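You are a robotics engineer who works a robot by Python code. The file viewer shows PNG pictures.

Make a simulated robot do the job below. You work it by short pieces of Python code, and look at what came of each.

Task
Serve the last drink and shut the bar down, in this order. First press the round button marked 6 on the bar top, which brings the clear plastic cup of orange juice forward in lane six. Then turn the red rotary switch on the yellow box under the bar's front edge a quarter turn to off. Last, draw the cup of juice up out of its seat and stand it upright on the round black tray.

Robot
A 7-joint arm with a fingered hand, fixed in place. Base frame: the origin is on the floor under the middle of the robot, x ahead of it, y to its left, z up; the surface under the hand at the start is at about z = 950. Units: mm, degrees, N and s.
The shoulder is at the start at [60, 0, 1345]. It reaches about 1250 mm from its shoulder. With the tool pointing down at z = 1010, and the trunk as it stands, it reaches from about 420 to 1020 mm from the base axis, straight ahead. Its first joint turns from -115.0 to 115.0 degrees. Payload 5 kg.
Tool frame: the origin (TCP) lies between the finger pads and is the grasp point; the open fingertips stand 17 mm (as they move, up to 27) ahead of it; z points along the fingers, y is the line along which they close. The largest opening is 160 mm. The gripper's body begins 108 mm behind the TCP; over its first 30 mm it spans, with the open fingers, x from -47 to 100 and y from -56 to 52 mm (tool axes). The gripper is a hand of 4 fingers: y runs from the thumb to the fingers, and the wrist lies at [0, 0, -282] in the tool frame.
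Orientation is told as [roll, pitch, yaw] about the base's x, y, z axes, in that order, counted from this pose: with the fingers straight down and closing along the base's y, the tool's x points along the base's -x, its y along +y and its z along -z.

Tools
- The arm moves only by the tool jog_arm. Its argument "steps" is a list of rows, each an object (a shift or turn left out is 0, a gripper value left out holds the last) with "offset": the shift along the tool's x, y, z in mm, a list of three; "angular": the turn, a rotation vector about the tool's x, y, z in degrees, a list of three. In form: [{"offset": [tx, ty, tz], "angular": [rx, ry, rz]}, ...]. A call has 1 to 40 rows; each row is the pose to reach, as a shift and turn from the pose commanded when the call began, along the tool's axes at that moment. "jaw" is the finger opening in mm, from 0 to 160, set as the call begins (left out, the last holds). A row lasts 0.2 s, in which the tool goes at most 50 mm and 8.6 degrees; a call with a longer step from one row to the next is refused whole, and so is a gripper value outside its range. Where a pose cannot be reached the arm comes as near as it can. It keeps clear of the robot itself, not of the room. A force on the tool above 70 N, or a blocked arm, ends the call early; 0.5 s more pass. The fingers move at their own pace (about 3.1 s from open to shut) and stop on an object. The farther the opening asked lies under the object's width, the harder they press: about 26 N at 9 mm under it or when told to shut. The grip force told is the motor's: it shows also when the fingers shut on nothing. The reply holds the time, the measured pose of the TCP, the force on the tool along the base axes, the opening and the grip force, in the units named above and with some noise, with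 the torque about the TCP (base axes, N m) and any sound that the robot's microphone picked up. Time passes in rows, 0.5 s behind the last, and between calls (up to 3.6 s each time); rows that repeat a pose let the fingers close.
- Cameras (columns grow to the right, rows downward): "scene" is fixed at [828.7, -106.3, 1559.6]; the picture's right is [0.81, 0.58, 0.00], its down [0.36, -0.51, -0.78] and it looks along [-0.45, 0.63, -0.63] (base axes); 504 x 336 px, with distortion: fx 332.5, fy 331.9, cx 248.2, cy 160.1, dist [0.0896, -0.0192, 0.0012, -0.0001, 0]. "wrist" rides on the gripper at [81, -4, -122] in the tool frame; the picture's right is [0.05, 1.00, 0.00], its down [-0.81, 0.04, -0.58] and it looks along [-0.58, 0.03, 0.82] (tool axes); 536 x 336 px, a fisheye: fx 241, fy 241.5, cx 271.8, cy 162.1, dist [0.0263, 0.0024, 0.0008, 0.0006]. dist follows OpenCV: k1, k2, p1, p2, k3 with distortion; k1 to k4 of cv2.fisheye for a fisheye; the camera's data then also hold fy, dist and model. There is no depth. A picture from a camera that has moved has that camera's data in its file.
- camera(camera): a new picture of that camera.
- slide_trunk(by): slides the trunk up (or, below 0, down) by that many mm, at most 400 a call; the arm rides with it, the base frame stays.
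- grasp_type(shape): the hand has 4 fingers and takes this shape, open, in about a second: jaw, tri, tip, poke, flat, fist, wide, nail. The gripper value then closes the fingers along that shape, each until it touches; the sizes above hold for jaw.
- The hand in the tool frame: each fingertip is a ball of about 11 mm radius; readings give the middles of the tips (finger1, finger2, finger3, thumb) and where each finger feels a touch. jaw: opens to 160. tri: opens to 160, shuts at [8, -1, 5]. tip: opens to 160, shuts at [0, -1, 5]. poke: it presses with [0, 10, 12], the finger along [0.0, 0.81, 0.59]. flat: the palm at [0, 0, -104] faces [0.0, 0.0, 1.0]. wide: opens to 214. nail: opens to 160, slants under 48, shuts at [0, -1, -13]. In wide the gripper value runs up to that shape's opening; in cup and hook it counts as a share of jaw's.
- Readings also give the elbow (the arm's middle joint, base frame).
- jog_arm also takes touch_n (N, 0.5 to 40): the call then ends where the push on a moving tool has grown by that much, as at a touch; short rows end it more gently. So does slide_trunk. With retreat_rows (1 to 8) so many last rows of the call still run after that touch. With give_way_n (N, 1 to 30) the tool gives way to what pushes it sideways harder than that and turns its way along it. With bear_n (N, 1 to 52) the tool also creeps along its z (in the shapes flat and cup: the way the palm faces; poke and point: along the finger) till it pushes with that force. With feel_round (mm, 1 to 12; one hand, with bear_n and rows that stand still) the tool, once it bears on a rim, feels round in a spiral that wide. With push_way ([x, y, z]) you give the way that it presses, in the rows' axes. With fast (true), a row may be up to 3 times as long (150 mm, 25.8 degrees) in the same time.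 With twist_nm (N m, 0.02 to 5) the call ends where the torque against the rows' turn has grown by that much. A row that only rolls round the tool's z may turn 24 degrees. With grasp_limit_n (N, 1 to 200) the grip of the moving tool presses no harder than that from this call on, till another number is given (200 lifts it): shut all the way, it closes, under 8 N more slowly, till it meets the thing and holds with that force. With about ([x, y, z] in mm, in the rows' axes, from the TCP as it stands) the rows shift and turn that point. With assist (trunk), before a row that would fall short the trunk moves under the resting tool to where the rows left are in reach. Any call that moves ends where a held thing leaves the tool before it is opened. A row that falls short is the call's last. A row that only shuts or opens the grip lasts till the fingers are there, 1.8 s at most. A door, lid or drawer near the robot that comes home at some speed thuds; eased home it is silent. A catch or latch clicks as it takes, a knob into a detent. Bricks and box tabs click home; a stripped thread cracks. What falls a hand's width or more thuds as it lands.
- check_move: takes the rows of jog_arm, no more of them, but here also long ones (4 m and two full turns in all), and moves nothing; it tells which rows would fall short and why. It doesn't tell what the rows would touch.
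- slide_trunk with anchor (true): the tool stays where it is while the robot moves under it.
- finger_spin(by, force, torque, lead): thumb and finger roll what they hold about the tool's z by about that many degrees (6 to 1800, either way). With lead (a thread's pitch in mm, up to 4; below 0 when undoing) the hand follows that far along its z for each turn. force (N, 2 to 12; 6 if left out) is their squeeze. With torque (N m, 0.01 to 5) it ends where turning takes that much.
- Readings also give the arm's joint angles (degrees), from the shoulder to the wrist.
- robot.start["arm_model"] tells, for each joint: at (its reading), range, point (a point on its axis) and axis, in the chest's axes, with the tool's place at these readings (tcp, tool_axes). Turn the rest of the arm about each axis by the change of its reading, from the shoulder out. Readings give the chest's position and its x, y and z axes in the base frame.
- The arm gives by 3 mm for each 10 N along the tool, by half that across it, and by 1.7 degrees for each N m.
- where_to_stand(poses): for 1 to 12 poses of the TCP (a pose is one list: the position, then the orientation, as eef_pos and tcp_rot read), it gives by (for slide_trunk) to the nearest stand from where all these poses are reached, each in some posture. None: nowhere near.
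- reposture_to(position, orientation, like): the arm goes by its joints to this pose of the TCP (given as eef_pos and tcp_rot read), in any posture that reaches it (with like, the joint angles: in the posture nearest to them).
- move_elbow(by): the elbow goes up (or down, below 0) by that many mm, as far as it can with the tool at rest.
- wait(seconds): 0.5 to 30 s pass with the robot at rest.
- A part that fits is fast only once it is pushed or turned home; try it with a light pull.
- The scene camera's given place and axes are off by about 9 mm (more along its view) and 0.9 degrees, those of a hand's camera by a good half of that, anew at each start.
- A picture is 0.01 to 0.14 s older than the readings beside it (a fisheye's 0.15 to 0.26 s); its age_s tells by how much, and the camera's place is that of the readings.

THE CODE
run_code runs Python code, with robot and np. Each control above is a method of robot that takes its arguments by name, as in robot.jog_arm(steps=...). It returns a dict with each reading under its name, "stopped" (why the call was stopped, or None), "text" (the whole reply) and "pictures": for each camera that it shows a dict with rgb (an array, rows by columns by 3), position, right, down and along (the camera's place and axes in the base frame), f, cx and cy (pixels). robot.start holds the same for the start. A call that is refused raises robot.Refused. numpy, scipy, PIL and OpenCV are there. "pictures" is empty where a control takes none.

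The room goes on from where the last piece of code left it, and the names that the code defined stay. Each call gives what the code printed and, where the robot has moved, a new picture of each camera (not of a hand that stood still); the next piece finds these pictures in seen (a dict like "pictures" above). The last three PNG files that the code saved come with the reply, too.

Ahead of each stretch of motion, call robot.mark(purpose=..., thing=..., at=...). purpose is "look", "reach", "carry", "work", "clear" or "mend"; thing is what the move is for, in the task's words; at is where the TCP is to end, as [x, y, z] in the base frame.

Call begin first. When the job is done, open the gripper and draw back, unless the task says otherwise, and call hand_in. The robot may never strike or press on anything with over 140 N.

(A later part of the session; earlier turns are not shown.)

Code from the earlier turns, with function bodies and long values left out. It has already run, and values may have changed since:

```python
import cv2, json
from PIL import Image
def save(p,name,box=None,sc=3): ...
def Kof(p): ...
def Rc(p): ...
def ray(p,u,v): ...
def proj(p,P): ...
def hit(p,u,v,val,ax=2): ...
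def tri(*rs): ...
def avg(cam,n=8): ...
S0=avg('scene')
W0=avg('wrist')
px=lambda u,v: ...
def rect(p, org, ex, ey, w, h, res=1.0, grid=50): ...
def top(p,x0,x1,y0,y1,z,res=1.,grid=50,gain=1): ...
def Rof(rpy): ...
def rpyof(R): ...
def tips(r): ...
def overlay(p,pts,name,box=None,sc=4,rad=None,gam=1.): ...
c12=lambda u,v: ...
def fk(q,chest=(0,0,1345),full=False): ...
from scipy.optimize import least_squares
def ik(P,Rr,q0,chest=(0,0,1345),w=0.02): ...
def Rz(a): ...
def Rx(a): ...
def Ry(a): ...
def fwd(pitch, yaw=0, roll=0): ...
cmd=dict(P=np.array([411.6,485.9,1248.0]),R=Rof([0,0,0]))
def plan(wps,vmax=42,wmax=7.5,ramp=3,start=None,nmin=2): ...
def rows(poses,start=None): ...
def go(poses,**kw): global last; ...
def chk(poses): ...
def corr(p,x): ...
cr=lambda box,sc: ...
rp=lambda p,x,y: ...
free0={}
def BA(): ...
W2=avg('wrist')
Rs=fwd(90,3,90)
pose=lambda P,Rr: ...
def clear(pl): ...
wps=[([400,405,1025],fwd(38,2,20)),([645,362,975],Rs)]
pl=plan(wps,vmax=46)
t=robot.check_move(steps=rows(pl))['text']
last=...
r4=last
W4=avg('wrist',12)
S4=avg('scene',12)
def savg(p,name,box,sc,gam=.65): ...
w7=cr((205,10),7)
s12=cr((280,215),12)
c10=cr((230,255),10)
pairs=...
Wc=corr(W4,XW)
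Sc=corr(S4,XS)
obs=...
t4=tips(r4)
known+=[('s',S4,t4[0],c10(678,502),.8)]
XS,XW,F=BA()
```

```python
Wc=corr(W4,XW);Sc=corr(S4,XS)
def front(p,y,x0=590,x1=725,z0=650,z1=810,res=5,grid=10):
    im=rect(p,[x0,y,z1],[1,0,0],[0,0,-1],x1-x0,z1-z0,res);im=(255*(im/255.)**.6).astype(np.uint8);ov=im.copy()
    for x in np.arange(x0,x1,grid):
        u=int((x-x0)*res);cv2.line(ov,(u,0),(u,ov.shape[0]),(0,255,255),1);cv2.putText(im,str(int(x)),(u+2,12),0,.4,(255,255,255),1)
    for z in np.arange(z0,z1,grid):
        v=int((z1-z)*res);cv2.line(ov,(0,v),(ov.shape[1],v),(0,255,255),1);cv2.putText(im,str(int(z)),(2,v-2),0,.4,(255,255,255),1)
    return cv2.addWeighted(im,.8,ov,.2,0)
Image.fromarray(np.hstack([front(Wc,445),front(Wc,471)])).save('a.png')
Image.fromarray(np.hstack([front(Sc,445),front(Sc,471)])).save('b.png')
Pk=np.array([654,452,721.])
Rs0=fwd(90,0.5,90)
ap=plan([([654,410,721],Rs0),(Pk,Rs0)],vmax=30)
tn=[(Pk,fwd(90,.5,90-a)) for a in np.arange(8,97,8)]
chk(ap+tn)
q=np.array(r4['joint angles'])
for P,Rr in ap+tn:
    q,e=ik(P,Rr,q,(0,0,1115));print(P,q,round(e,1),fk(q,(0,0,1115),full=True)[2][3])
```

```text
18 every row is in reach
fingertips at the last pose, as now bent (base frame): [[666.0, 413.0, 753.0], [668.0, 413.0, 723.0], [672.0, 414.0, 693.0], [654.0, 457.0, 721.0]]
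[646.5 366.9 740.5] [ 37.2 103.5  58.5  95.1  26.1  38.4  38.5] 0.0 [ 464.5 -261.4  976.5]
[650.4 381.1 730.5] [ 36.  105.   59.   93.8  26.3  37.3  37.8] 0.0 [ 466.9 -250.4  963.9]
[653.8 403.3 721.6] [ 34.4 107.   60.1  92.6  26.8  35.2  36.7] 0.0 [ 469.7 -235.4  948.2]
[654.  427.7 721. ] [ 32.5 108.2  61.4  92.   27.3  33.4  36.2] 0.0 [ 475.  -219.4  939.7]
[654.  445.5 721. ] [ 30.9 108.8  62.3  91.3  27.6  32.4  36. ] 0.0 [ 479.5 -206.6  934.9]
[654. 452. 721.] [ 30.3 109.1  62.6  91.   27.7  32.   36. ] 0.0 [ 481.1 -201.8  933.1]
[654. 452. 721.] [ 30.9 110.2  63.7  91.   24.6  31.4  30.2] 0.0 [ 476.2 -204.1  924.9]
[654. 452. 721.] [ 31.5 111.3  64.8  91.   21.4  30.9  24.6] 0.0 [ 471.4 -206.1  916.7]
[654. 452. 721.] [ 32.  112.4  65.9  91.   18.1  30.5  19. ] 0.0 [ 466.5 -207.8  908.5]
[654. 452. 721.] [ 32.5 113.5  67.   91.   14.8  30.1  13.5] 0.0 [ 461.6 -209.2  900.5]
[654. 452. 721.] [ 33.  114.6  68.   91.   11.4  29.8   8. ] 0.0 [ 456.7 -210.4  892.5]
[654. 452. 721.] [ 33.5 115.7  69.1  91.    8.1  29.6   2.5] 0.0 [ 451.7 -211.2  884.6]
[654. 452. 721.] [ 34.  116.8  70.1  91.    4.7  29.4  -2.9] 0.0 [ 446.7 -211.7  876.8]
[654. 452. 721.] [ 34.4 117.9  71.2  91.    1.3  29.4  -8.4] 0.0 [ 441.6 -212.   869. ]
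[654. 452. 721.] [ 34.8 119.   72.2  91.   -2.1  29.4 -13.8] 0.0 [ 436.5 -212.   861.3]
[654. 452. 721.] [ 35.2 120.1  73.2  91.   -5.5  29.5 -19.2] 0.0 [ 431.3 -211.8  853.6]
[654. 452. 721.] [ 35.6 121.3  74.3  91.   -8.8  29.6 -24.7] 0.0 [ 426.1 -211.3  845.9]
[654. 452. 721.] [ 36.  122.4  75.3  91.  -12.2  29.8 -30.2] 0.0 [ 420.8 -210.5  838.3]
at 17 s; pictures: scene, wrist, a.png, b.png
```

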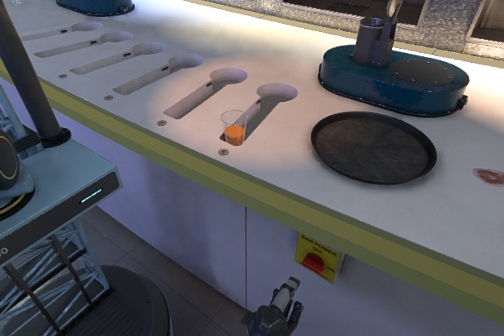

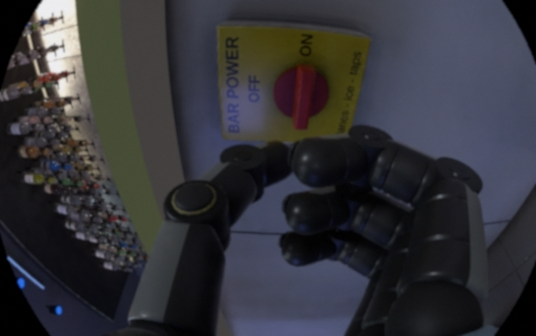

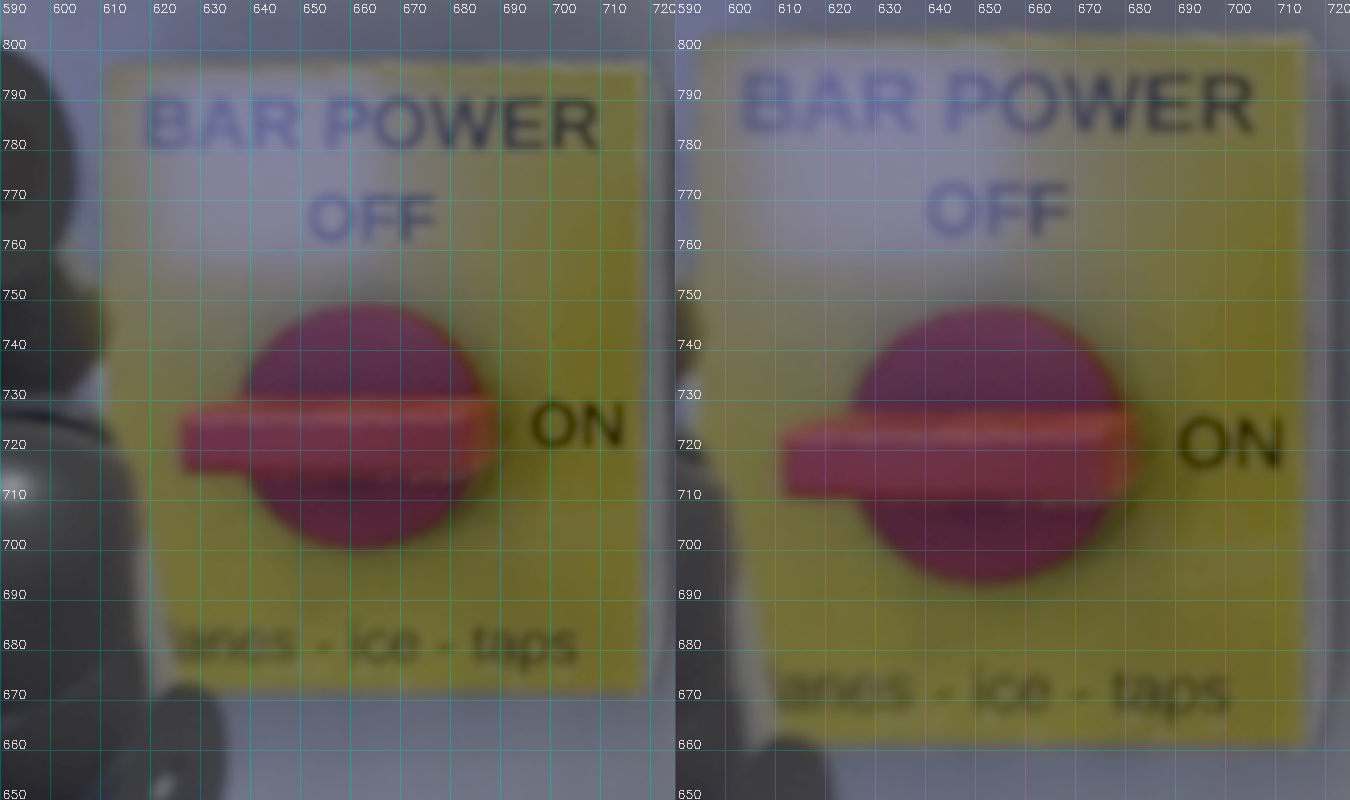

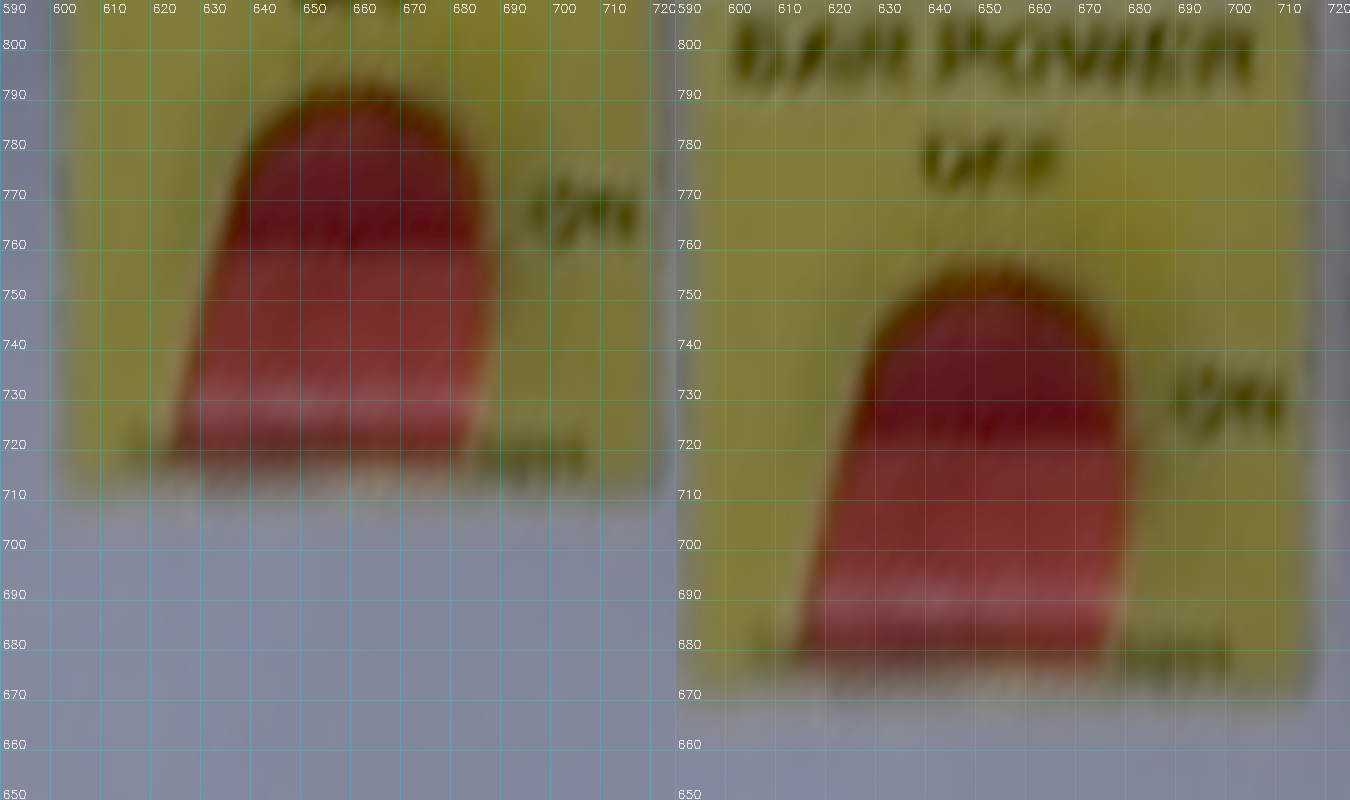

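```python
robot.mark(purpose='reach',thing='red rotary switch',at=[643,425,721])
r=robot.grasp_type(shape='jaw');print(r['eef_pos'],r['width'],r['fingertips'])
Rs0=fwd(90,0.5,90)
pl=plan([([643.5,395,723],Rs0),([643,425,721],Rs0)],vmax=9,ramp=2)
print(len(pl))
r=go(pl,jaw=42)
print(tips(r))
```

```text
[644.8, 361.6, 744.1] 157.4 [[30.4, 85.0, 7.1], [-0.2, 85.2, 8.8], [-30.2, 85.4, 8.2], [0.0, -87.2, 7.2]]
10
time: 20.3
eef_pos: [642.9, 424.6, 720.5]
tcp_rot: [-90.1, 0.3, -179.6]
force: [0.2, 0.1, -0.2]
moment: [0.01, 0.0, -0.01]
width: 45.6
finger_force: 7.6
shape: jaw
fingertips: [[30.2, 29.2, 5.8], [0.4, 30.3, 4.9], [-30.2, 30.6, 6.4], [0.1, -37.4, 4.6]]
joint angles: [32.5, 106.6, 59.5, 93.8, 31.9, 33.5, 32.0]
elbow: [478.6, -223.7, 948.9]
joints allow a turn about the tool's z of: [160.0, 0.0]
trunk travel left (down, up): [-469.0, 521.0]
chest position: [0.4, 0.3, 1114.0]
chest axes: [[1.0, 0.0, -0.0001], [0.0, 1.0, 0.0], [0.0001, 0.0, 1.0]]
err [-0.1 -0.4 -0.5] [ 0.1 -0.3 -0.1]
[[673.2 430.7 691.5]
 [643.4 429.6 690.2]
 [612.8 430.8 689.8]
 [642.8 429.1 757.9]]
at 20 s; pictures: scene, wrist
```

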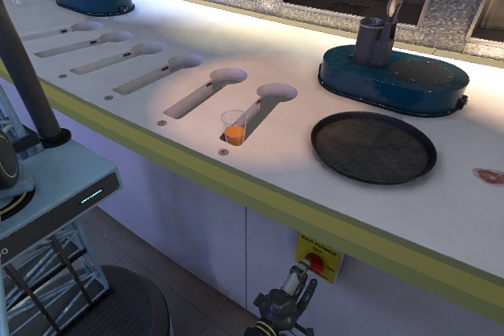

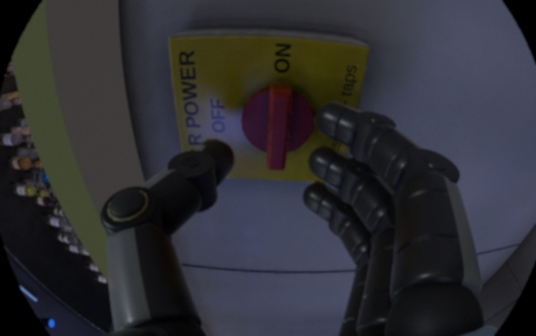

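```python
r5=last
W5=avg('wrist',12);Wc5=corr(W5,XW)
savg(W5,'a.png',(160,20,385,195),6)
Image.fromarray(np.hstack([front(Wc5,445),front(Wc5,470)])).save('b.png')
Pk=np.array([653,450,721.])
def turn(a,off=-10,y=450):
    Rr=fwd(90,.5,90-a);return (np.array([653,y,721.])+Rr[:,0]*off,Rr)
chk([turn(0)]+[turn(a) for a in np.arange(8,97,8)])
```

```text
13 every row is in reach
fingertips at the last pose, as now bent (base frame): [[681.0, 457.0, 744.0], [684.0, 457.0, 714.0], [687.0, 457.0, 685.0], [617.0, 454.0, 707.0]]
at 20 s; pictures: scene, wrist, a.png, b.png
```

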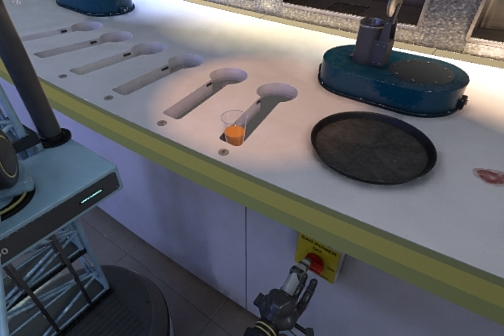

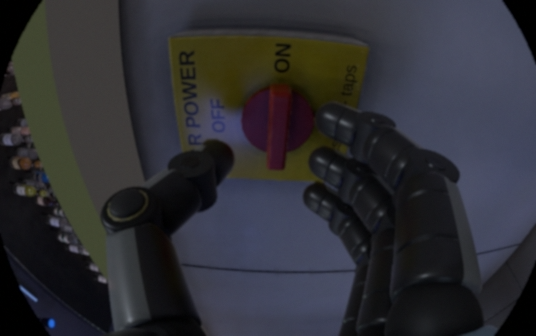

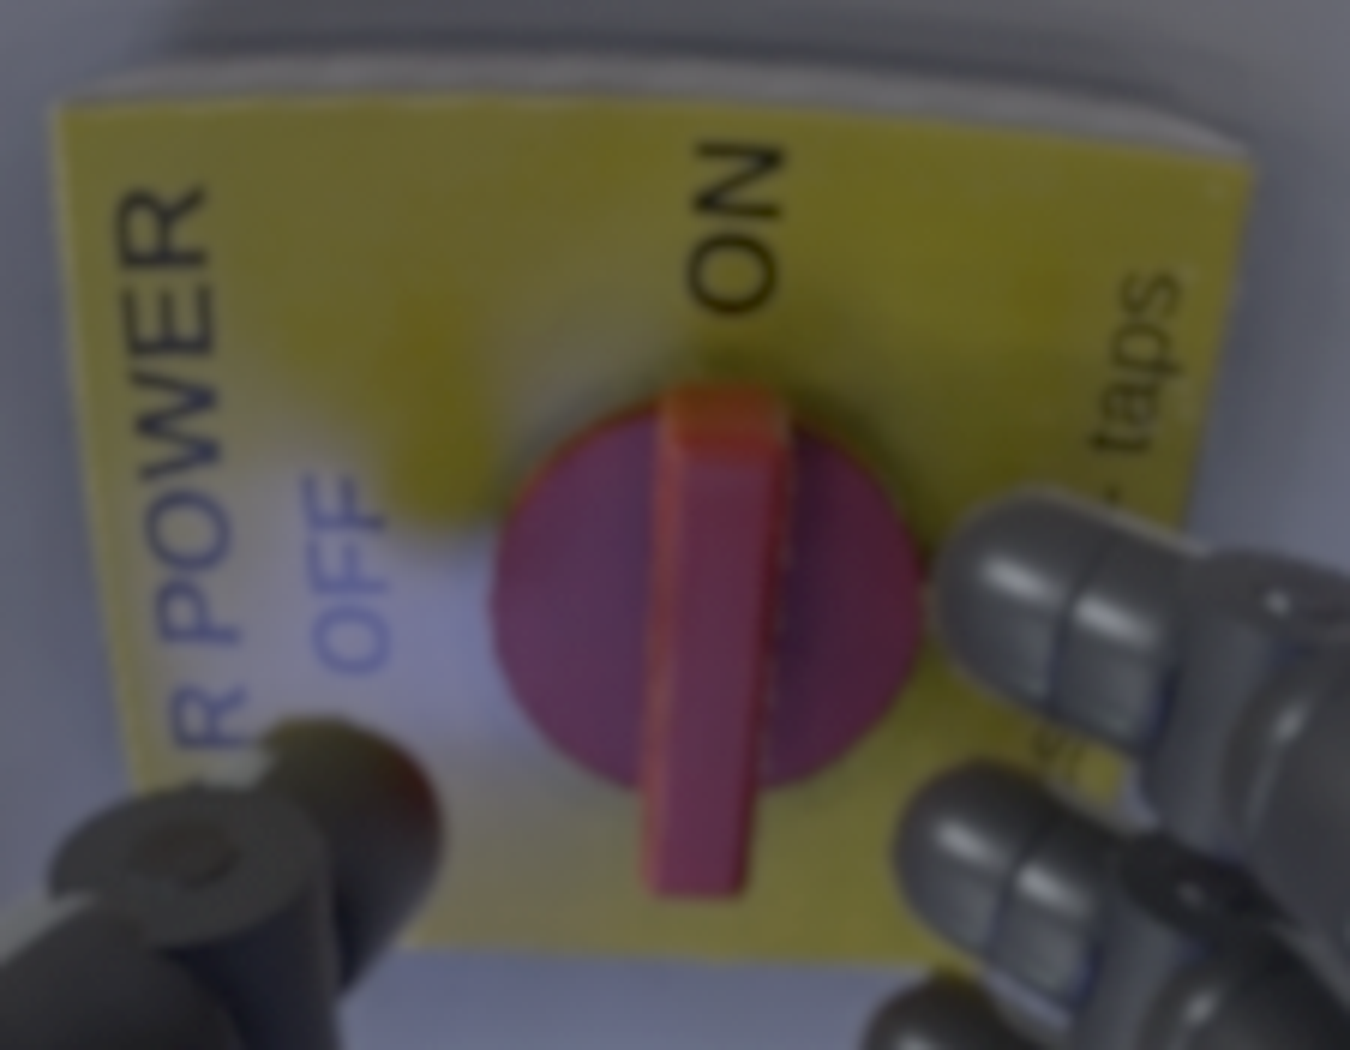

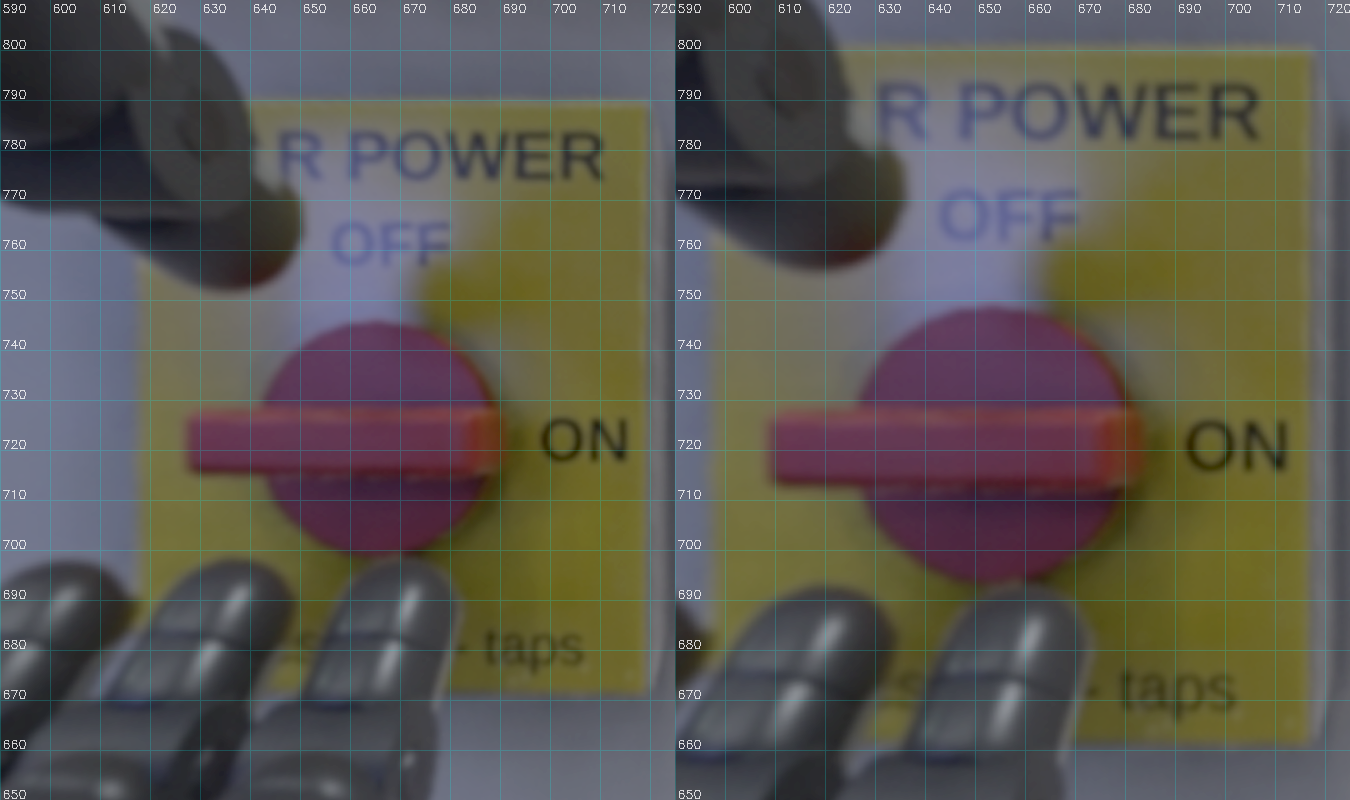

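```python
def turn(a,off=-9.5,y=452.5):
    Rr=fwd(90,.3,90-a);return (np.array([653.2,y,721.])+Rr[:,0]*off+Rr[:,1]*1.0,Rr)
P,Rr=turn(0)
robot.mark(purpose='reach',thing='red rotary switch',at=list(map(float,P)))
r=go(plan([(P,Rr)],vmax=7,ramp=1.5),jaw=32,touch_n=6)
if r['stopped'] is None and 'a touch' not in r['text']:
    r=go([(P,Rr)],jaw=0)
print(tips(r))
```

```text
time: 21.9
eef_pos: [643.5, 452.2, 719.0]
tcp_rot: [-90.1, 0.2, -179.6]
force: [-0.3, -2.1, -0.5]
moment: [-0.04, -0.03, 0.0]
width: 33.1
finger_force: 0.1
shape: jaw
fingertips: [[30.0, 27.1, 6.3], [0.4, 26.2, 5.9], [-29.8, 27.0, 5.5], [-0.1, -28.7, 3.8]]
touch: [-, [4.6, 24.2, 17.9], -, -]
joint angles: [29.8, 107.4, 60.4, 92.5, 33.5, 32.2, 31.0]
elbow: [485.6, -202.9, 945.6]
joints allow a turn about the tool's z of: [160.0, 0.0]
trunk travel left (down, up): [-469.0, 521.0]
chest position: [0.4, 0.3, 1114.5]
chest axes: [[1.0, -0.0002, -0.0001], [0.0002, 1.0, 0.0], [0.0001, 0.0, 1.0]]
err [-0.2 -0.3 -1. ] [ 0.1 -0.2  0.1]
time: 23.1
eef_pos: [643.9, 452.0, 719.0]
tcp_rot: [-90.0, 0.2, -179.6]
force: [-0.3, -3.9, -0.6]
mean force: [0.08, -2.32, -0.5]
moment: [-0.06, 0.04, -0.03]
width: 20.3
finger_force: 0.1
shape: jaw
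fingertips: [[30.1, 23.5, 6.5], [0.0, 17.3, 6.1], [-29.7, 14.1, 5.9], [-0.2, -24.8, 3.6]]
touch: [-, [4.6, 14.6, 18.8], -, -]
joint angles: [29.9, 107.4, 60.4, 92.5, 33.5, 32.2, 30.9]
elbow: [485.6, -202.9, 945.6]
joints allow a turn about the tool's z of: [160.0, 0.0]
trunk travel left (down, up): [-469.0, 521.0]
chest position: [0.5, 0.3, 1114.5]
chest axes: [[1.0, 0.0, -0.0002], [0.0, 1.0, 0.0], [0.0002, 0.0, 1.0]]
err [ 0.2 -0.5 -1. ] [ 0.  -0.2  0.1]
[[674.  458.7 695.6]
 [643.9 458.1 701.7]
 [614.2 457.7 704.8]
 [643.6 455.6 743.8]]
at 23 s; pictures: scene, wrist
```

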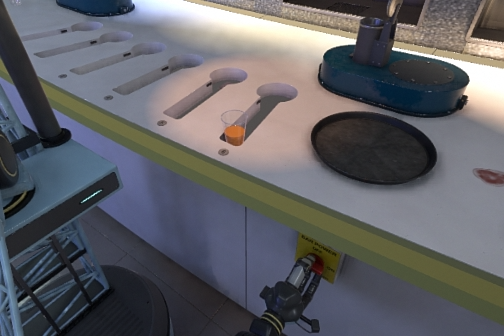

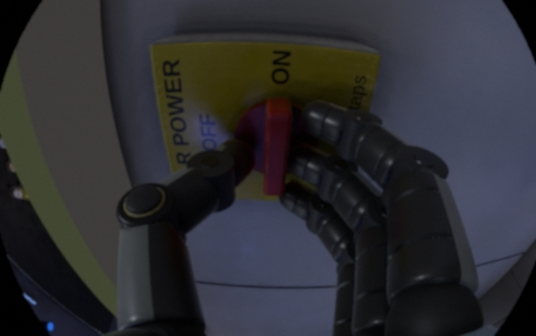

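```python
def turn(a,off=-9.5,y=450):
    Rr=fwd(90,.3,90-a);return (np.array([653.2,y,721.])+Rr[:,0]*off,Rr)
P,Rr=turn(0)
r=go([(P,Rr)]*3)
print(tips(r))
```

```text
time: 24.4
eef_pos: [644.8, 451.2, 721.0]
tcp_rot: [-89.9, 0.0, -179.4]
force: [-2.5, 1.7, 0.3]
mean force: [-0.12, 1.81, -0.13]
moment: [-0.09, 0.1, 0.02]
width: 11.5
finger_force: 25.8
shape: jaw
fingertips: [[30.6, 14.9, 5.2], [-0.1, 15.2, 6.9], [-30.1, 2.1, 4.0], [0.7, -16.0, 2.2]]
touch: [[30.0, 7.1, 5.0], [0.2, 8.2, 7.8], [-20.8, 5.4, 2.2], [-0.2, -6.7, 2.3]]
joint angles: [29.9, 107.2, 60.3, 92.6, 33.5, 32.2, 31.1]
elbow: [489.6, -202.3, 947.8]
joints allow a turn about the tool's z of: [160.0, 0.0]
trunk travel left (down, up): [-469.0, 521.0]
chest position: [0.6, 0.2, 1113.9]
chest axes: [[1.0, 0.0002, -0.0001], [-0.0002, 1.0, -0.0002], [0.0001, 0.0002, 1.0]]
err [1.1 1.2 0. ] [-0.1 -0.   0.3]
[[675.3 456.7 706.1]
 [644.6 458.1 705.8]
 [614.7 454.9 718.9]
 [645.5 453.4 737. ]]
at 24 s; pictures: scene, wrist
```

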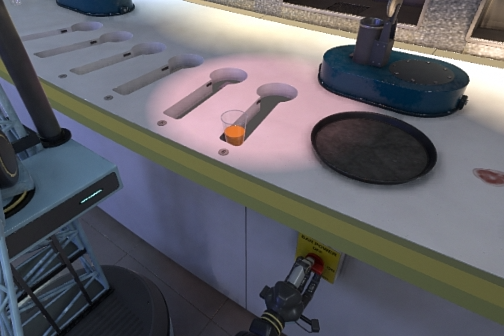

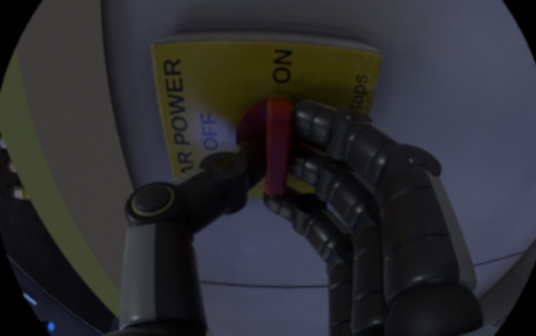

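```python
angs=[3,9,17,26,35,44,53,62,70,78,84,88,91]
pl=[turn(a) for a in angs]
robot.mark(purpose='work',thing='red rotary switch',at=list(map(float,pl[-1][0])))
r=go(pl,twist_nm=1.5)
```

```text
time: 27.5
eef_pos: [651.9, 450.8, 712.8]
tcp_rot: [107.6, 89.5, 17.9]
force: [-8.2, 0.5, 2.1]
moment: [0.0, 0.32, -0.03]
width: 9.7
finger_force: 25.7
shape: jaw
fingertips: [[30.6, 14.9, 5.2], [-0.1, 13.5, 7.2], [-30.0, -0.2, 4.2], [-0.3, -17.1, 1.7]]
touch: [[30.5, 7.1, 4.7], [-0.1, 5.6, 7.4], [-21.4, 2.7, 2.1], [-0.2, -7.9, 1.7]]
joint angles: [29.3, 107.4, 60.1, 91.0, 33.7, 33.5, -59.4]
elbow: [487.6, -196.7, 942.5]
joints allow a turn about the tool's z of: [250.0, 0.0]
trunk travel left (down, up): [-469.0, 521.0]
chest position: [-0.4, -0.1, 1111.5]
chest axes: [[1.0, 0.0001, 0.0003], [-0.0001, 1.0, 0.0], [-0.0003, 0.0, 1.0]]
heard: click
err [-1.5  0.8  1.3] [0.1 0.5 0. ]
at 28 s; pictures: scene, wrist
```

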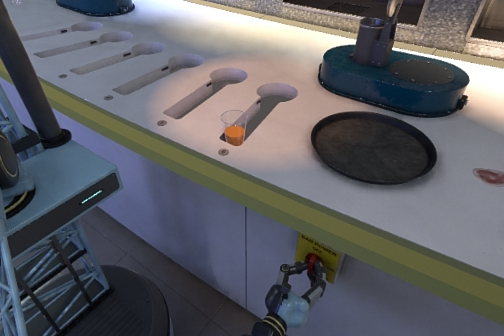

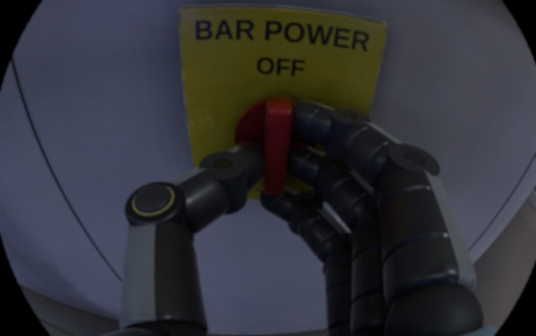

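```python
r6=last
S6=avg('scene',16)
savg(S6,'a.png',(210,100,260,155),20,1.0)
savg(S4,'b.png',(210,100,260,155),20,1.3)
savg(S6,'c.png',(300,100,450,195),9,.6)
```

```text
at 28 s; pictures: a.png, b.png, c.png
```

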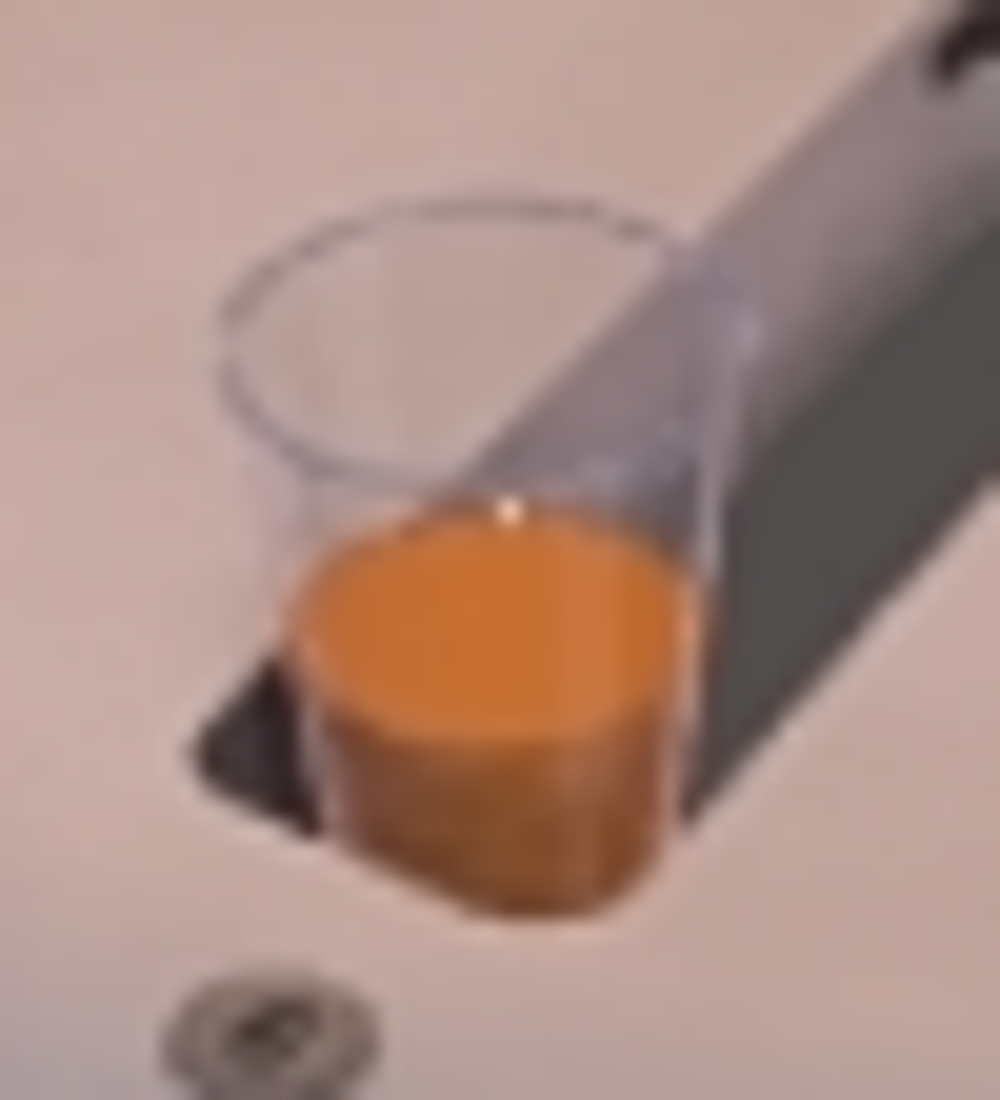

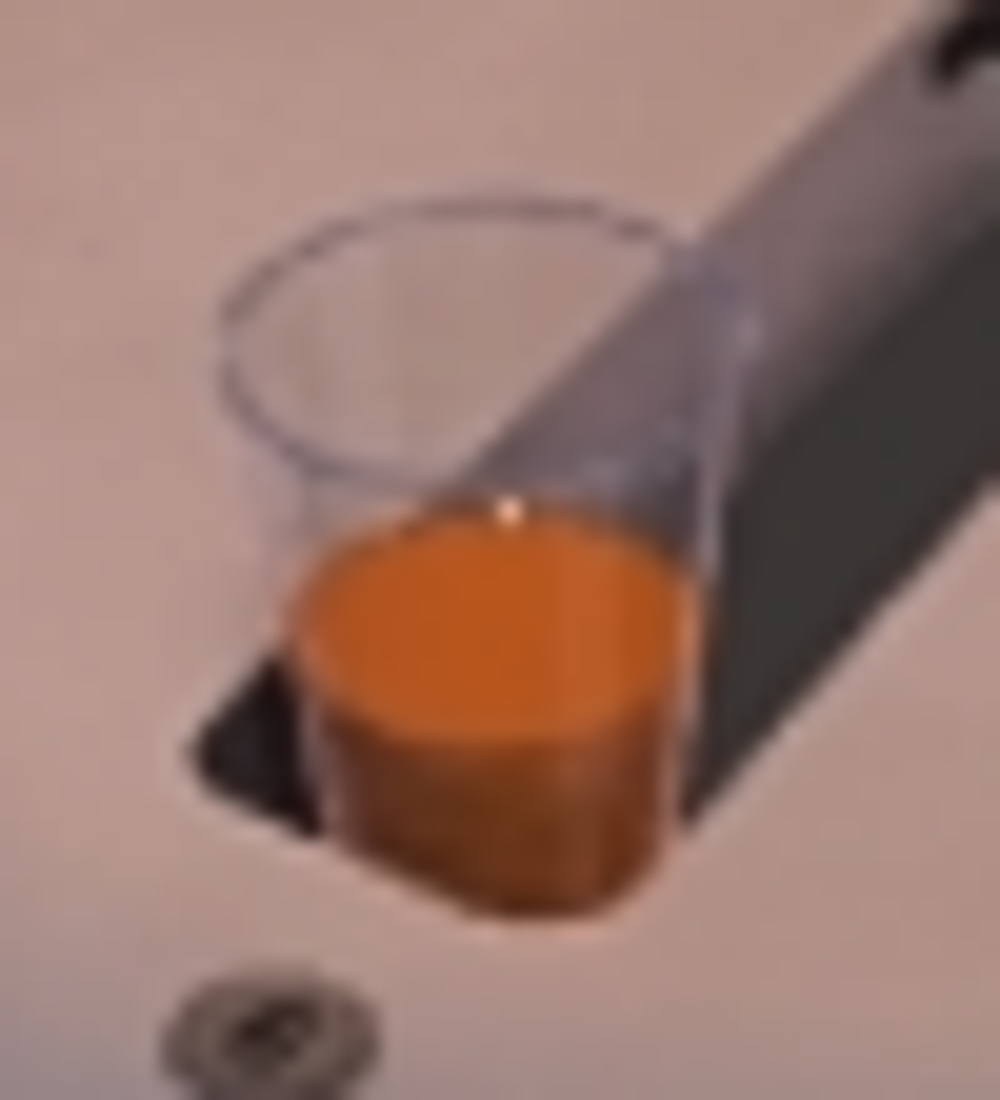

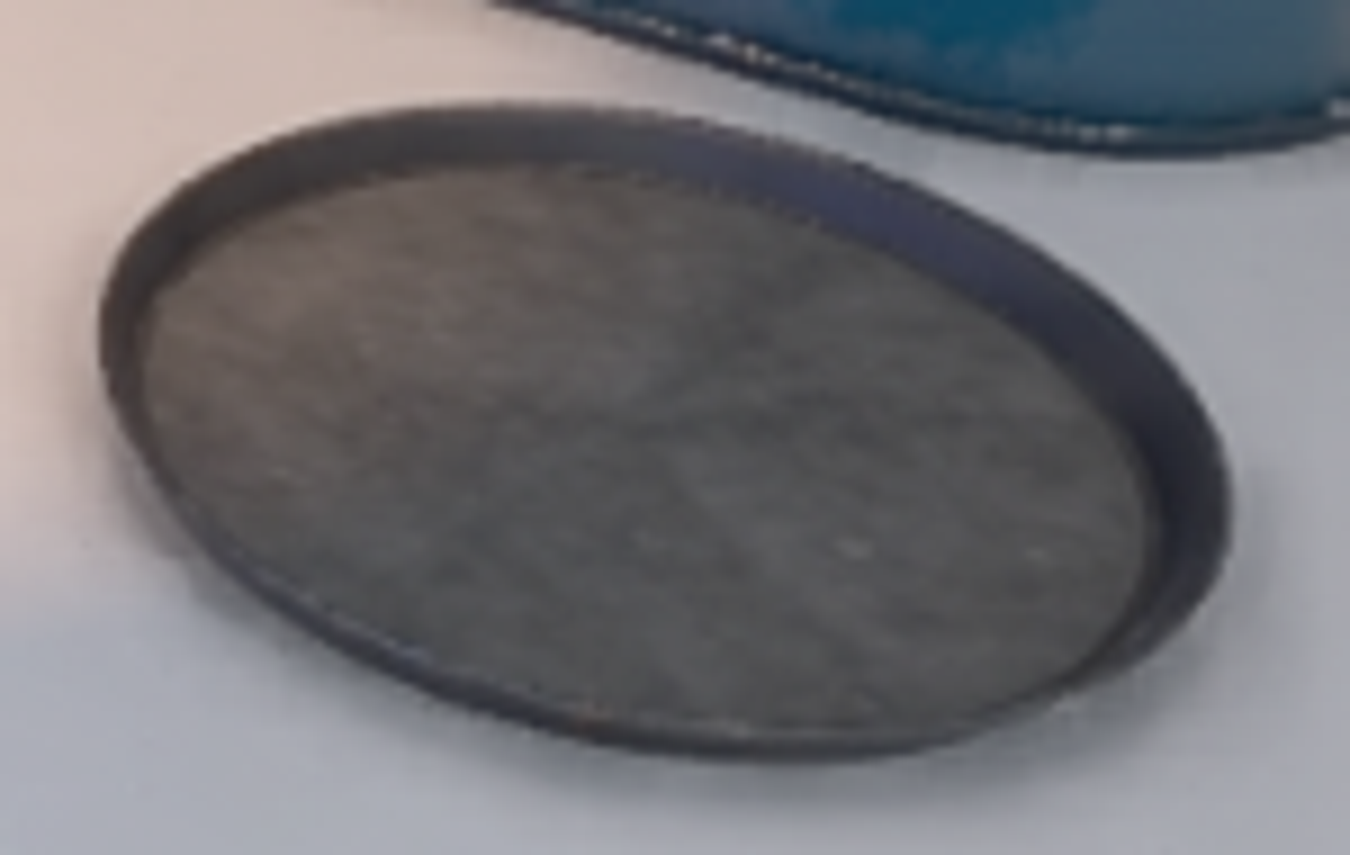

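```python
Sc=corr(S6,XS);Wc2=corr(W2,XW);Wc0=corr(W0,XW)
s20=cr((210,100),20);w2=cr((140,0),7);s9=cr((300,100),9)
rim=[(Sc,s20(*p)) for p in[(225,345),(260,280),(340,230),(490,205),(630,228),(700,258),(755,335),(260,425),(330,468),(420,487)]]+[(Wc2,w2(*p)) for p in[(150,20),(185,110),(250,180),(400,245),(550,272),(700,250),(860,175),(960,90),(1020,5)]]
liq=[(Sc,s20(*p)) for p in[(295,630),(350,550),(490,508),(630,535),(695,620),(620,715),(490,743),(370,715)]]+[(Wc2,w2(*p)) for p in[(400,0),(383,90),(400,170),(435,230),(945,20)]]
def cres(pts,x,y,z,r_): return [np.hypot(*(hit(p,*uv,z)[:2]-[x,y]))-r_ for p,uv in pts]
s=least_squares(lambda x:cres(rim,x[0],x[1],x[2],x[3])+cres(liq,x[0],x[1],x[4],x[5]),[283,585,1040,42,985,33]);print(s.x,s.fun)
cup=s.x
s=least_squares(lambda x:cres(rim,*x),[283,585,1040,42]);print(s.x)
tr=[(Sc,s9(*p)) for p in[(100,335),(200,195),(350,122),(530,100),(800,140),(1050,280),(1232,500),(1150,645),(1000,725)]]+[(Wc0,px(*p)) for p in[(957,570),(985,460),(1070,378),(1180,340),(990,655),(1100,695)]]
s=least_squares(lambda x:cres(tr,*x),[650,780,975,178]);print(s.x,s.fun)
fl=[(Sc,s9(*p)) for p in[(143,360),(230,230),(400,172),(560,163),(800,212),(1020,335),(1150,520),(1100,650)]]
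for z in(953,956,960):
    s=least_squares(lambda x:cres(fl,x[0],x[1],z,x[2]),[650,780,160]);print(z,s.x)
# cup where it enters the carriage
for z in(920,930,940):print(z,[hit(Wc2,*w2(*p),z) for p in[(700,385),(860,310),(570,535),(1015,480)]])
```

```text
[ 266.9  600.  1006.6   41.7  953.8   33.1] [ 1.6  1.7  2.2  1.1 -0.8 -0.7 -1.3  1.8  2.1  1.  -1.2 -1.3 -1.8 -3.
 -1.8 -1.1 -0.3  0.6  1.3  1.4  0.9  1.  -0.7 -2.5 -0.7  1.2  0.8  0.8
 -0.6 -1.9 -2.5  2.8]
[ 266.3  600.8 1005.9   42. ]
[645.  773.2 969.6 177.5] [-4.4 -9.3 -1.1  5.6  7.9 -7.2  1.3 -2.3  0.8 -1.5  6.5  5.6 -1.1 -1.
 -0.1]
953 [645.3 777.2 159.9]
956 [646.2 772.9 159.1]
960 [647.4 767.1 158. ]
920 [array([271.2, 569.3, 920. ]), array([292.3, 580.5, 920. ]), array([254.4, 548.3, 920. ]), array([314.3, 557.7, 920. ])]
930 [array([272.5, 567.1, 930. ]), array([292.7, 577.8, 930. ]), array([256.4, 546.9, 930. ]), array([313.7, 556. , 930. ])]
940 [array([273.8, 564.9, 940. ]), array([293.1, 575.1, 940. ]), array([258.4, 545.6, 940. ]), array([313.1, 554.2, 940. ])]
at 28 s; pictures: none, as the robot has not moved
```

```python
def cres3(pts,c,n,r_):
    o=[]
    for p,uv in pts:
        O,d=ray(p,*uv);X=O+d*((c-O)@n)/(d@n);o.append(np.linalg.norm(X-c)-r_)
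    return o
nv=lambda a,b:np.array([a,b,1])/np.linalg.norm([a,b,1])
s=least_squares(lambda x:cres3(rim,x[:3],nv(x[4],x[5]),x[3]),[280,585,1020,42,0,0]);print(s.x[:4],np.degrees(s.x[4:]),s.fun)
rimfit=s.x
s2=least_squares(lambda x:cres(liq,*x),[280,585,970,33]);print(s2.x,s2.fun)
def circ(c,r_,n=(0,0,1)):
    n=np.array(n,float);a=np.cross([0,1,0],n);a/=np.linalg.norm(a);b=np.cross(n,a);t=np.linspace(0,6.283,48)[:,None]
    return np.array(c)+r_*(np.cos(t)*a+np.sin(t)*b)
pts=np.vstack([circ(s.x[:3],s.x[3],nv(*s.x[4:])),circ(s2.x[:3],s2.x[3])])
overlay(Sc,pts,'a.png',(210,100,260,155),16)
overlay(Wc2,pts,'b.png',(140,0,330,100),7)
Sc0=corr(S0,XS);b9=cr((200,60),9)
rim0=[(Sc0,b9(*p)) for p in[(544,163),(580,128),(645,117),(710,131),(744,165),(710,200),(645,210),(580,198)]]
for z in(1020,1030,1040,1050):print(z,least_squares(lambda x:cres(rim0,x[0],x[1],z,x[2]),[240,850,40]).x, least_squares(lambda x:cres(rim[:10],x[0],x[1],z,x[2]),[280,580,40]).x)
Image.fromarray(top(Wc2,200,380,480,660,951.5,5,10)).save('c.png')
```

```text
[ 266.6  601.1 1005.1   41.6] [ 3.4 -0.2] [ 2.1  1.1  0.5 -0.1 -0.4  0.3 -1.2  2.3  1.3 -1.4 -1.2 -0.8 -1.1 -2.1
 -1.1 -0.7 -0.1  0.8  1.7]
[268.5 597.4 955.9  33.1] [ 0.9  0.4  0.7 -0.7 -2.3 -0.5  1.1  0.6  2.2  0.3 -1.6 -2.8  1.7]
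1020 [221.7 879.   42.1] [279.2 582.1  41.3]
1030 [232.9 860.9  41.3] [289.3 569.4  40.5]
1040 [244.1 842.9  40.5] [299.5 556.8  39.7]
1050 [255.3 824.8  39.8] [309.7 544.2  39. ]
at 28 s; pictures: a.png, b.png, c.png
```

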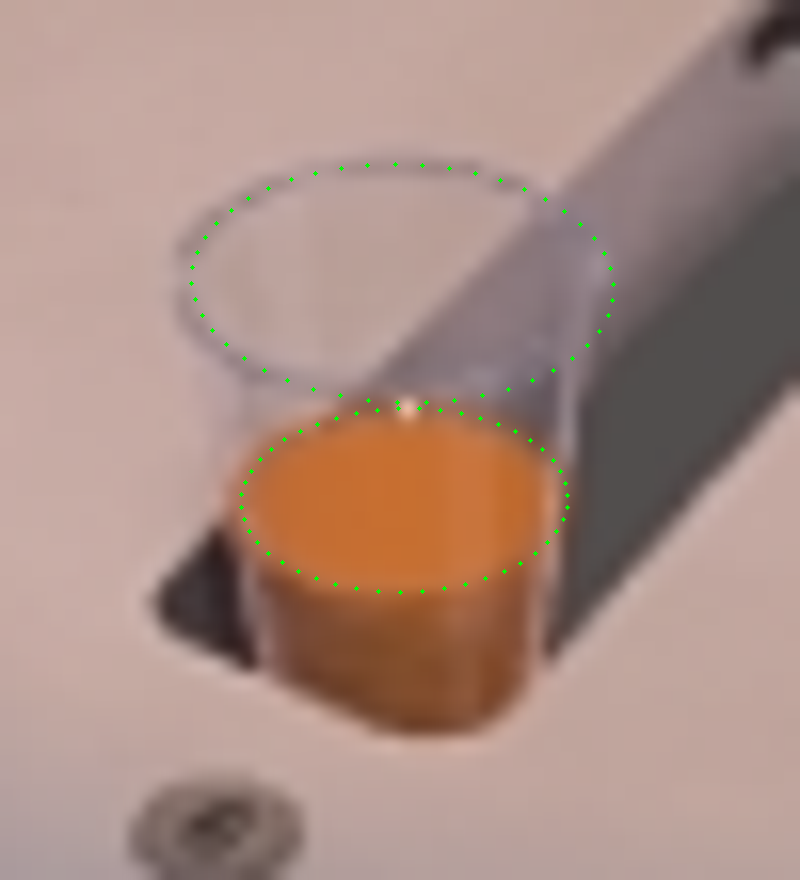

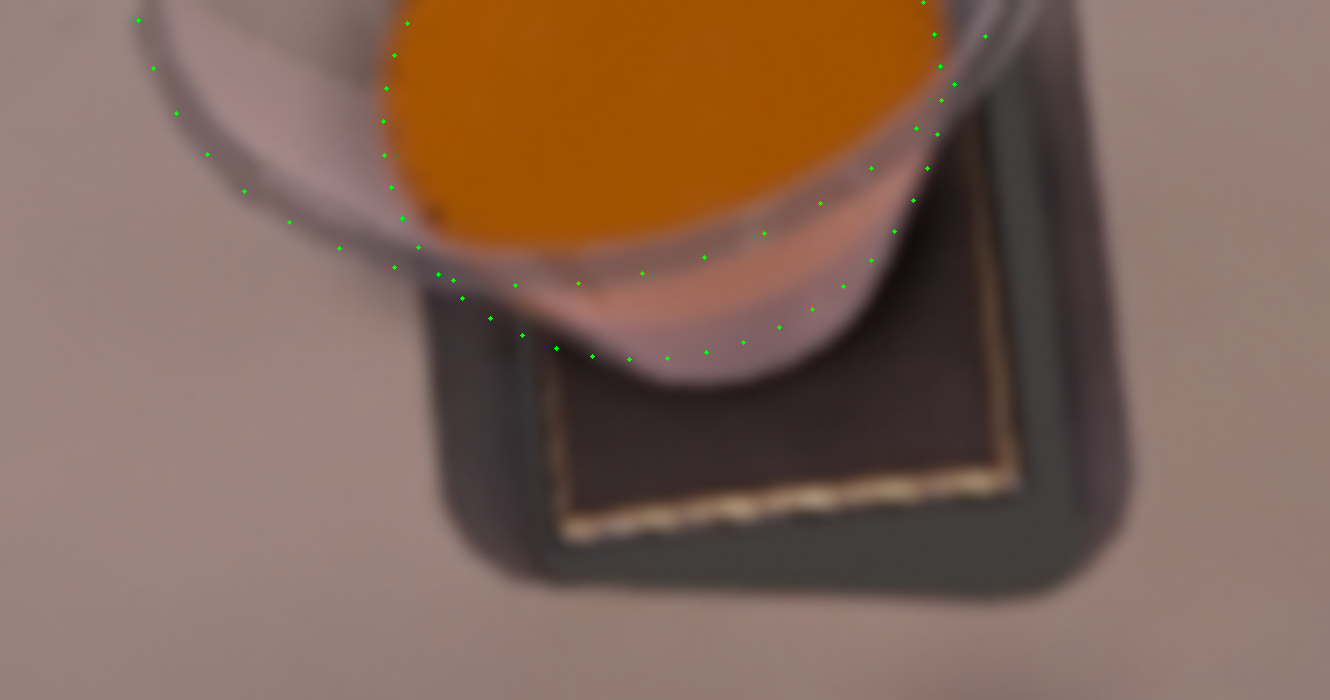

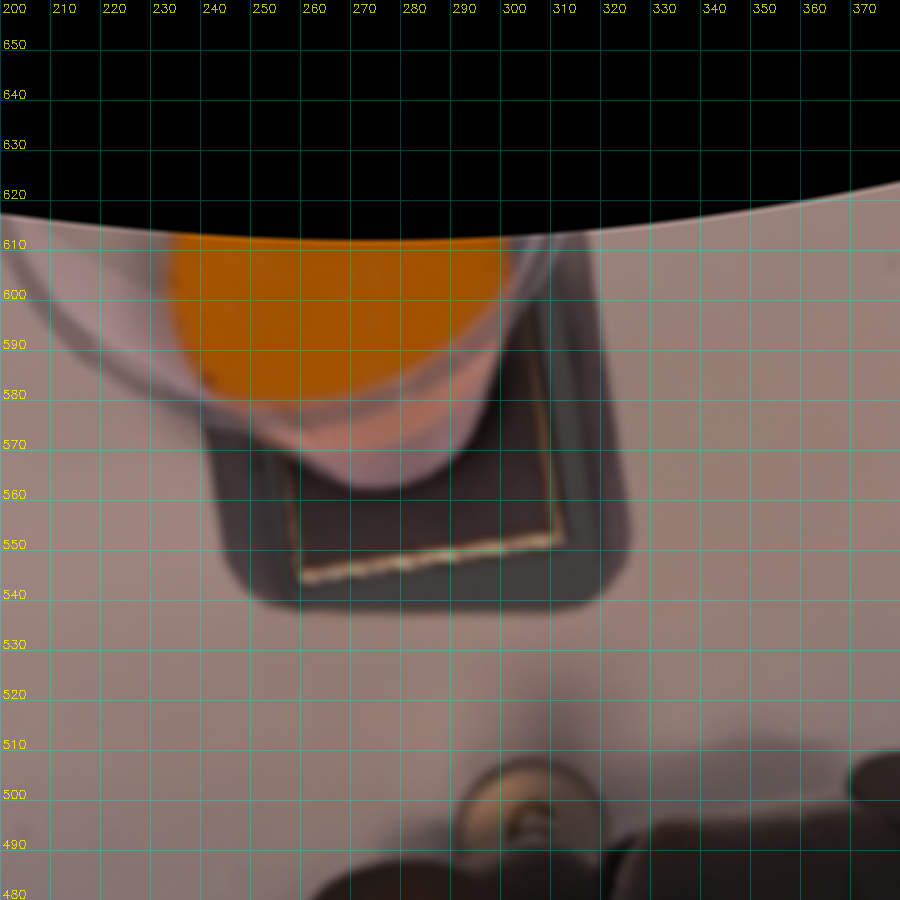

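```python
Rg=fwd(18,0)
P0,Ra=cmd['P'].copy(),cmd['R'].copy()
rel=[(P0+[-1,0,0],Ra)]*3
wps=[([652,392,718],fwd(90,0,0)),([635,350,830],fwd(84,0,0)),([565,355,1010],fwd(60,0,0)),([410,455,1105],fwd(33,0,0)),([274,575,1090],Rg)]
pl=rel+plan(wps,vmax=46,start=rel[-1])
hb=np.array([[x,y,z] for x in(-50,50) for y in(-90,90) for z in(-167,20)]+[[100,0,-122]])
print(len(pl),clear(pl))
chk(pl)
ext=pl[3:]+[(np.array([274,590,985.]),Rg),(np.array([274,590,1100.]),Rg),(np.array([460,680,1100.]),fwd(18,-20)),(np.array([645,770,1100.]),fwd(18,-37)),(np.array([645,770,1045.]),fwd(18,-37))]
chk(ext)
q=np.array(r6['joint angles'])
for P,Rr in ext:
    q,e=ik(P,Rr,q,(0,0,1112));print(P,q,round(e,1),fk(q,(0,0,1112),full=True)[2][3])
```

```text
22 [117, 117, 117, 117, 115, 95, 64, 46, 41, 35, 51, 68, 70, 75, 84, 97, 106, 108, 108, 106, 102, 101]
22 every row is in reach
fingertips at the last pose, as now bent (base frame): [[289.0, 606.0, 1094.0], [288.0, 578.0, 1083.0], [274.0, 548.0, 1077.0], [257.0, 576.0, 1088.0]]
24 every row is in reach
fingertips at the last pose, as now bent (base frame): [[675.0, 785.0, 1050.0], [657.0, 764.0, 1038.0], [628.0, 749.0, 1032.0], [631.0, 781.0, 1043.0]]
[652.4 438.1 711.7] [ 30.4 107.   59.5  91.4  33.4  34.  -59.5] 0.0 [ 485.1 -206.2  945. ]
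[652.2 405.8 714.9] [ 33.2 105.5  58.   93.   33.1  35.6 -58.7] 0.0 [ 477.1 -229.8  956.1]
[649.4 372.4 740. ] [ 36.6 101.2  57.1  97.6  33.4  34.6 -57. ] 0.0 [ 471.1 -260.4  992.3]
[643.3 356.8 782.6] [ 38.9  96.   58.  103.1  34.5  31.8 -55.2] 0.0 [ 467.3 -282.1 1036.6]
[635.6 350.  827.3] [ 40.5  91.   59.7 108.2  36.   28.9 -53.1] 0.0 [ 463.4 -295.9 1081.7]
[624.8 350.3 871.9] [ 40.7  83.   61.6 113.6  38.2  24.  -49.4] 0.0 [ 462.2 -296.2 1152.4]
[611.2 351.  915.8] [ 40.6  74.3  63.4 118.   40.4  20.8 -44.9] 0.0 [ 453.9 -287.3 1228.1]
[594.5 352.3 958.5] [ 40.3  64.6  65.1 121.7  42.7  19.4 -39.6] 0.0 [ 435.1 -267.5 1309.4]
[572.9 354.2 999. ] [ 39.8  53.3  66.3 124.6  44.5  19.9 -33.1] 0.0 [ 400.9 -232.7 1396.4]
[ 543.8  361.6 1033.4] [ 38.3  40.8  66.8 126.8  45.6  21.8 -25.2] 0.0 [ 350.5 -179.2 1479. ]
[ 512.   379.8 1061. ] [ 35.7  29.9  67.2 128.   46.1  24.1 -17.3] 0.0 [ 297.2 -122.  1536.3]
[ 478.9  402.8 1082.9] [ 31.8  20.3  66.6 128.2  45.3  26.8  -8.5] 0.0 [ 242.1  -66.5 1574.2]
[ 444.5  428.7 1098.6] [ 25.4  12.8  64.6 127.3  41.3  29.2   2.7] 0.0 [ 192.8  -20.3 1594.8]
[ 408.4  456.2 1105. ] [ 15.9   8.8  61.1 125.7  31.8  30.5  18.5] 0.0 [ 163.6    9.4 1602.2]
[ 372.4  484.7 1104.7] [  6.2   8.1  58.2 124.3  22.1  30.6  33.3] 0.0 [ 156.2   26.  1603.1]
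[ 337.7  514.7 1102.7] [ -4.8   9.2  54.3 121.9  10.9  31.9  49.1] 0.0 [ 161.1   43.3 1600.9]
[ 305.3  544.6 1098.1] [-15.7  11.5  50.3 118.9   0.8  34.3  63.3] 0.0 [ 172.9   65.7 1595.8]
[ 282.3  566.8 1092.6] [-23.1  13.8  47.5 116.4  -5.5  36.6  72.1] 0.0 [ 183.2   86.8 1589.9]
[ 274.  575. 1090.] [-25.7  14.8  46.6 115.4  -7.5  37.5  75. ] 0.0 [ 187.    95.4 1587.2]
[274. 590. 985.] [-36.   23.5  37.  118.7 -17.   26.1  82.8] 0.0 [ 231.3  156.  1556.2]
[ 274.  590. 1100.] [-29.9  15.   42.9 112.8  -6.6  39.1  74.8] 0.0 [ 184.1  104.8 1586. ]
[ 460.  680. 1100.] [-38.   30.5  29.   88.4 -15.8  47.2  90.3] 0.0 [ 272.1  191.9 1523.3]
[ 645.  770. 1100.] [-44.6  52.8  21.2  46.3 -19.2  65.3  97.5] 0.0 [ 349.5  306.9 1381.9]
[ 645.  770. 1045.] [-44.1  53.8  20.7  51.3 -19.7  59.5  98.5] 0.0 [ 355.9  307.5 1374.1]
at 28 s; pictures: scene, wrist
```

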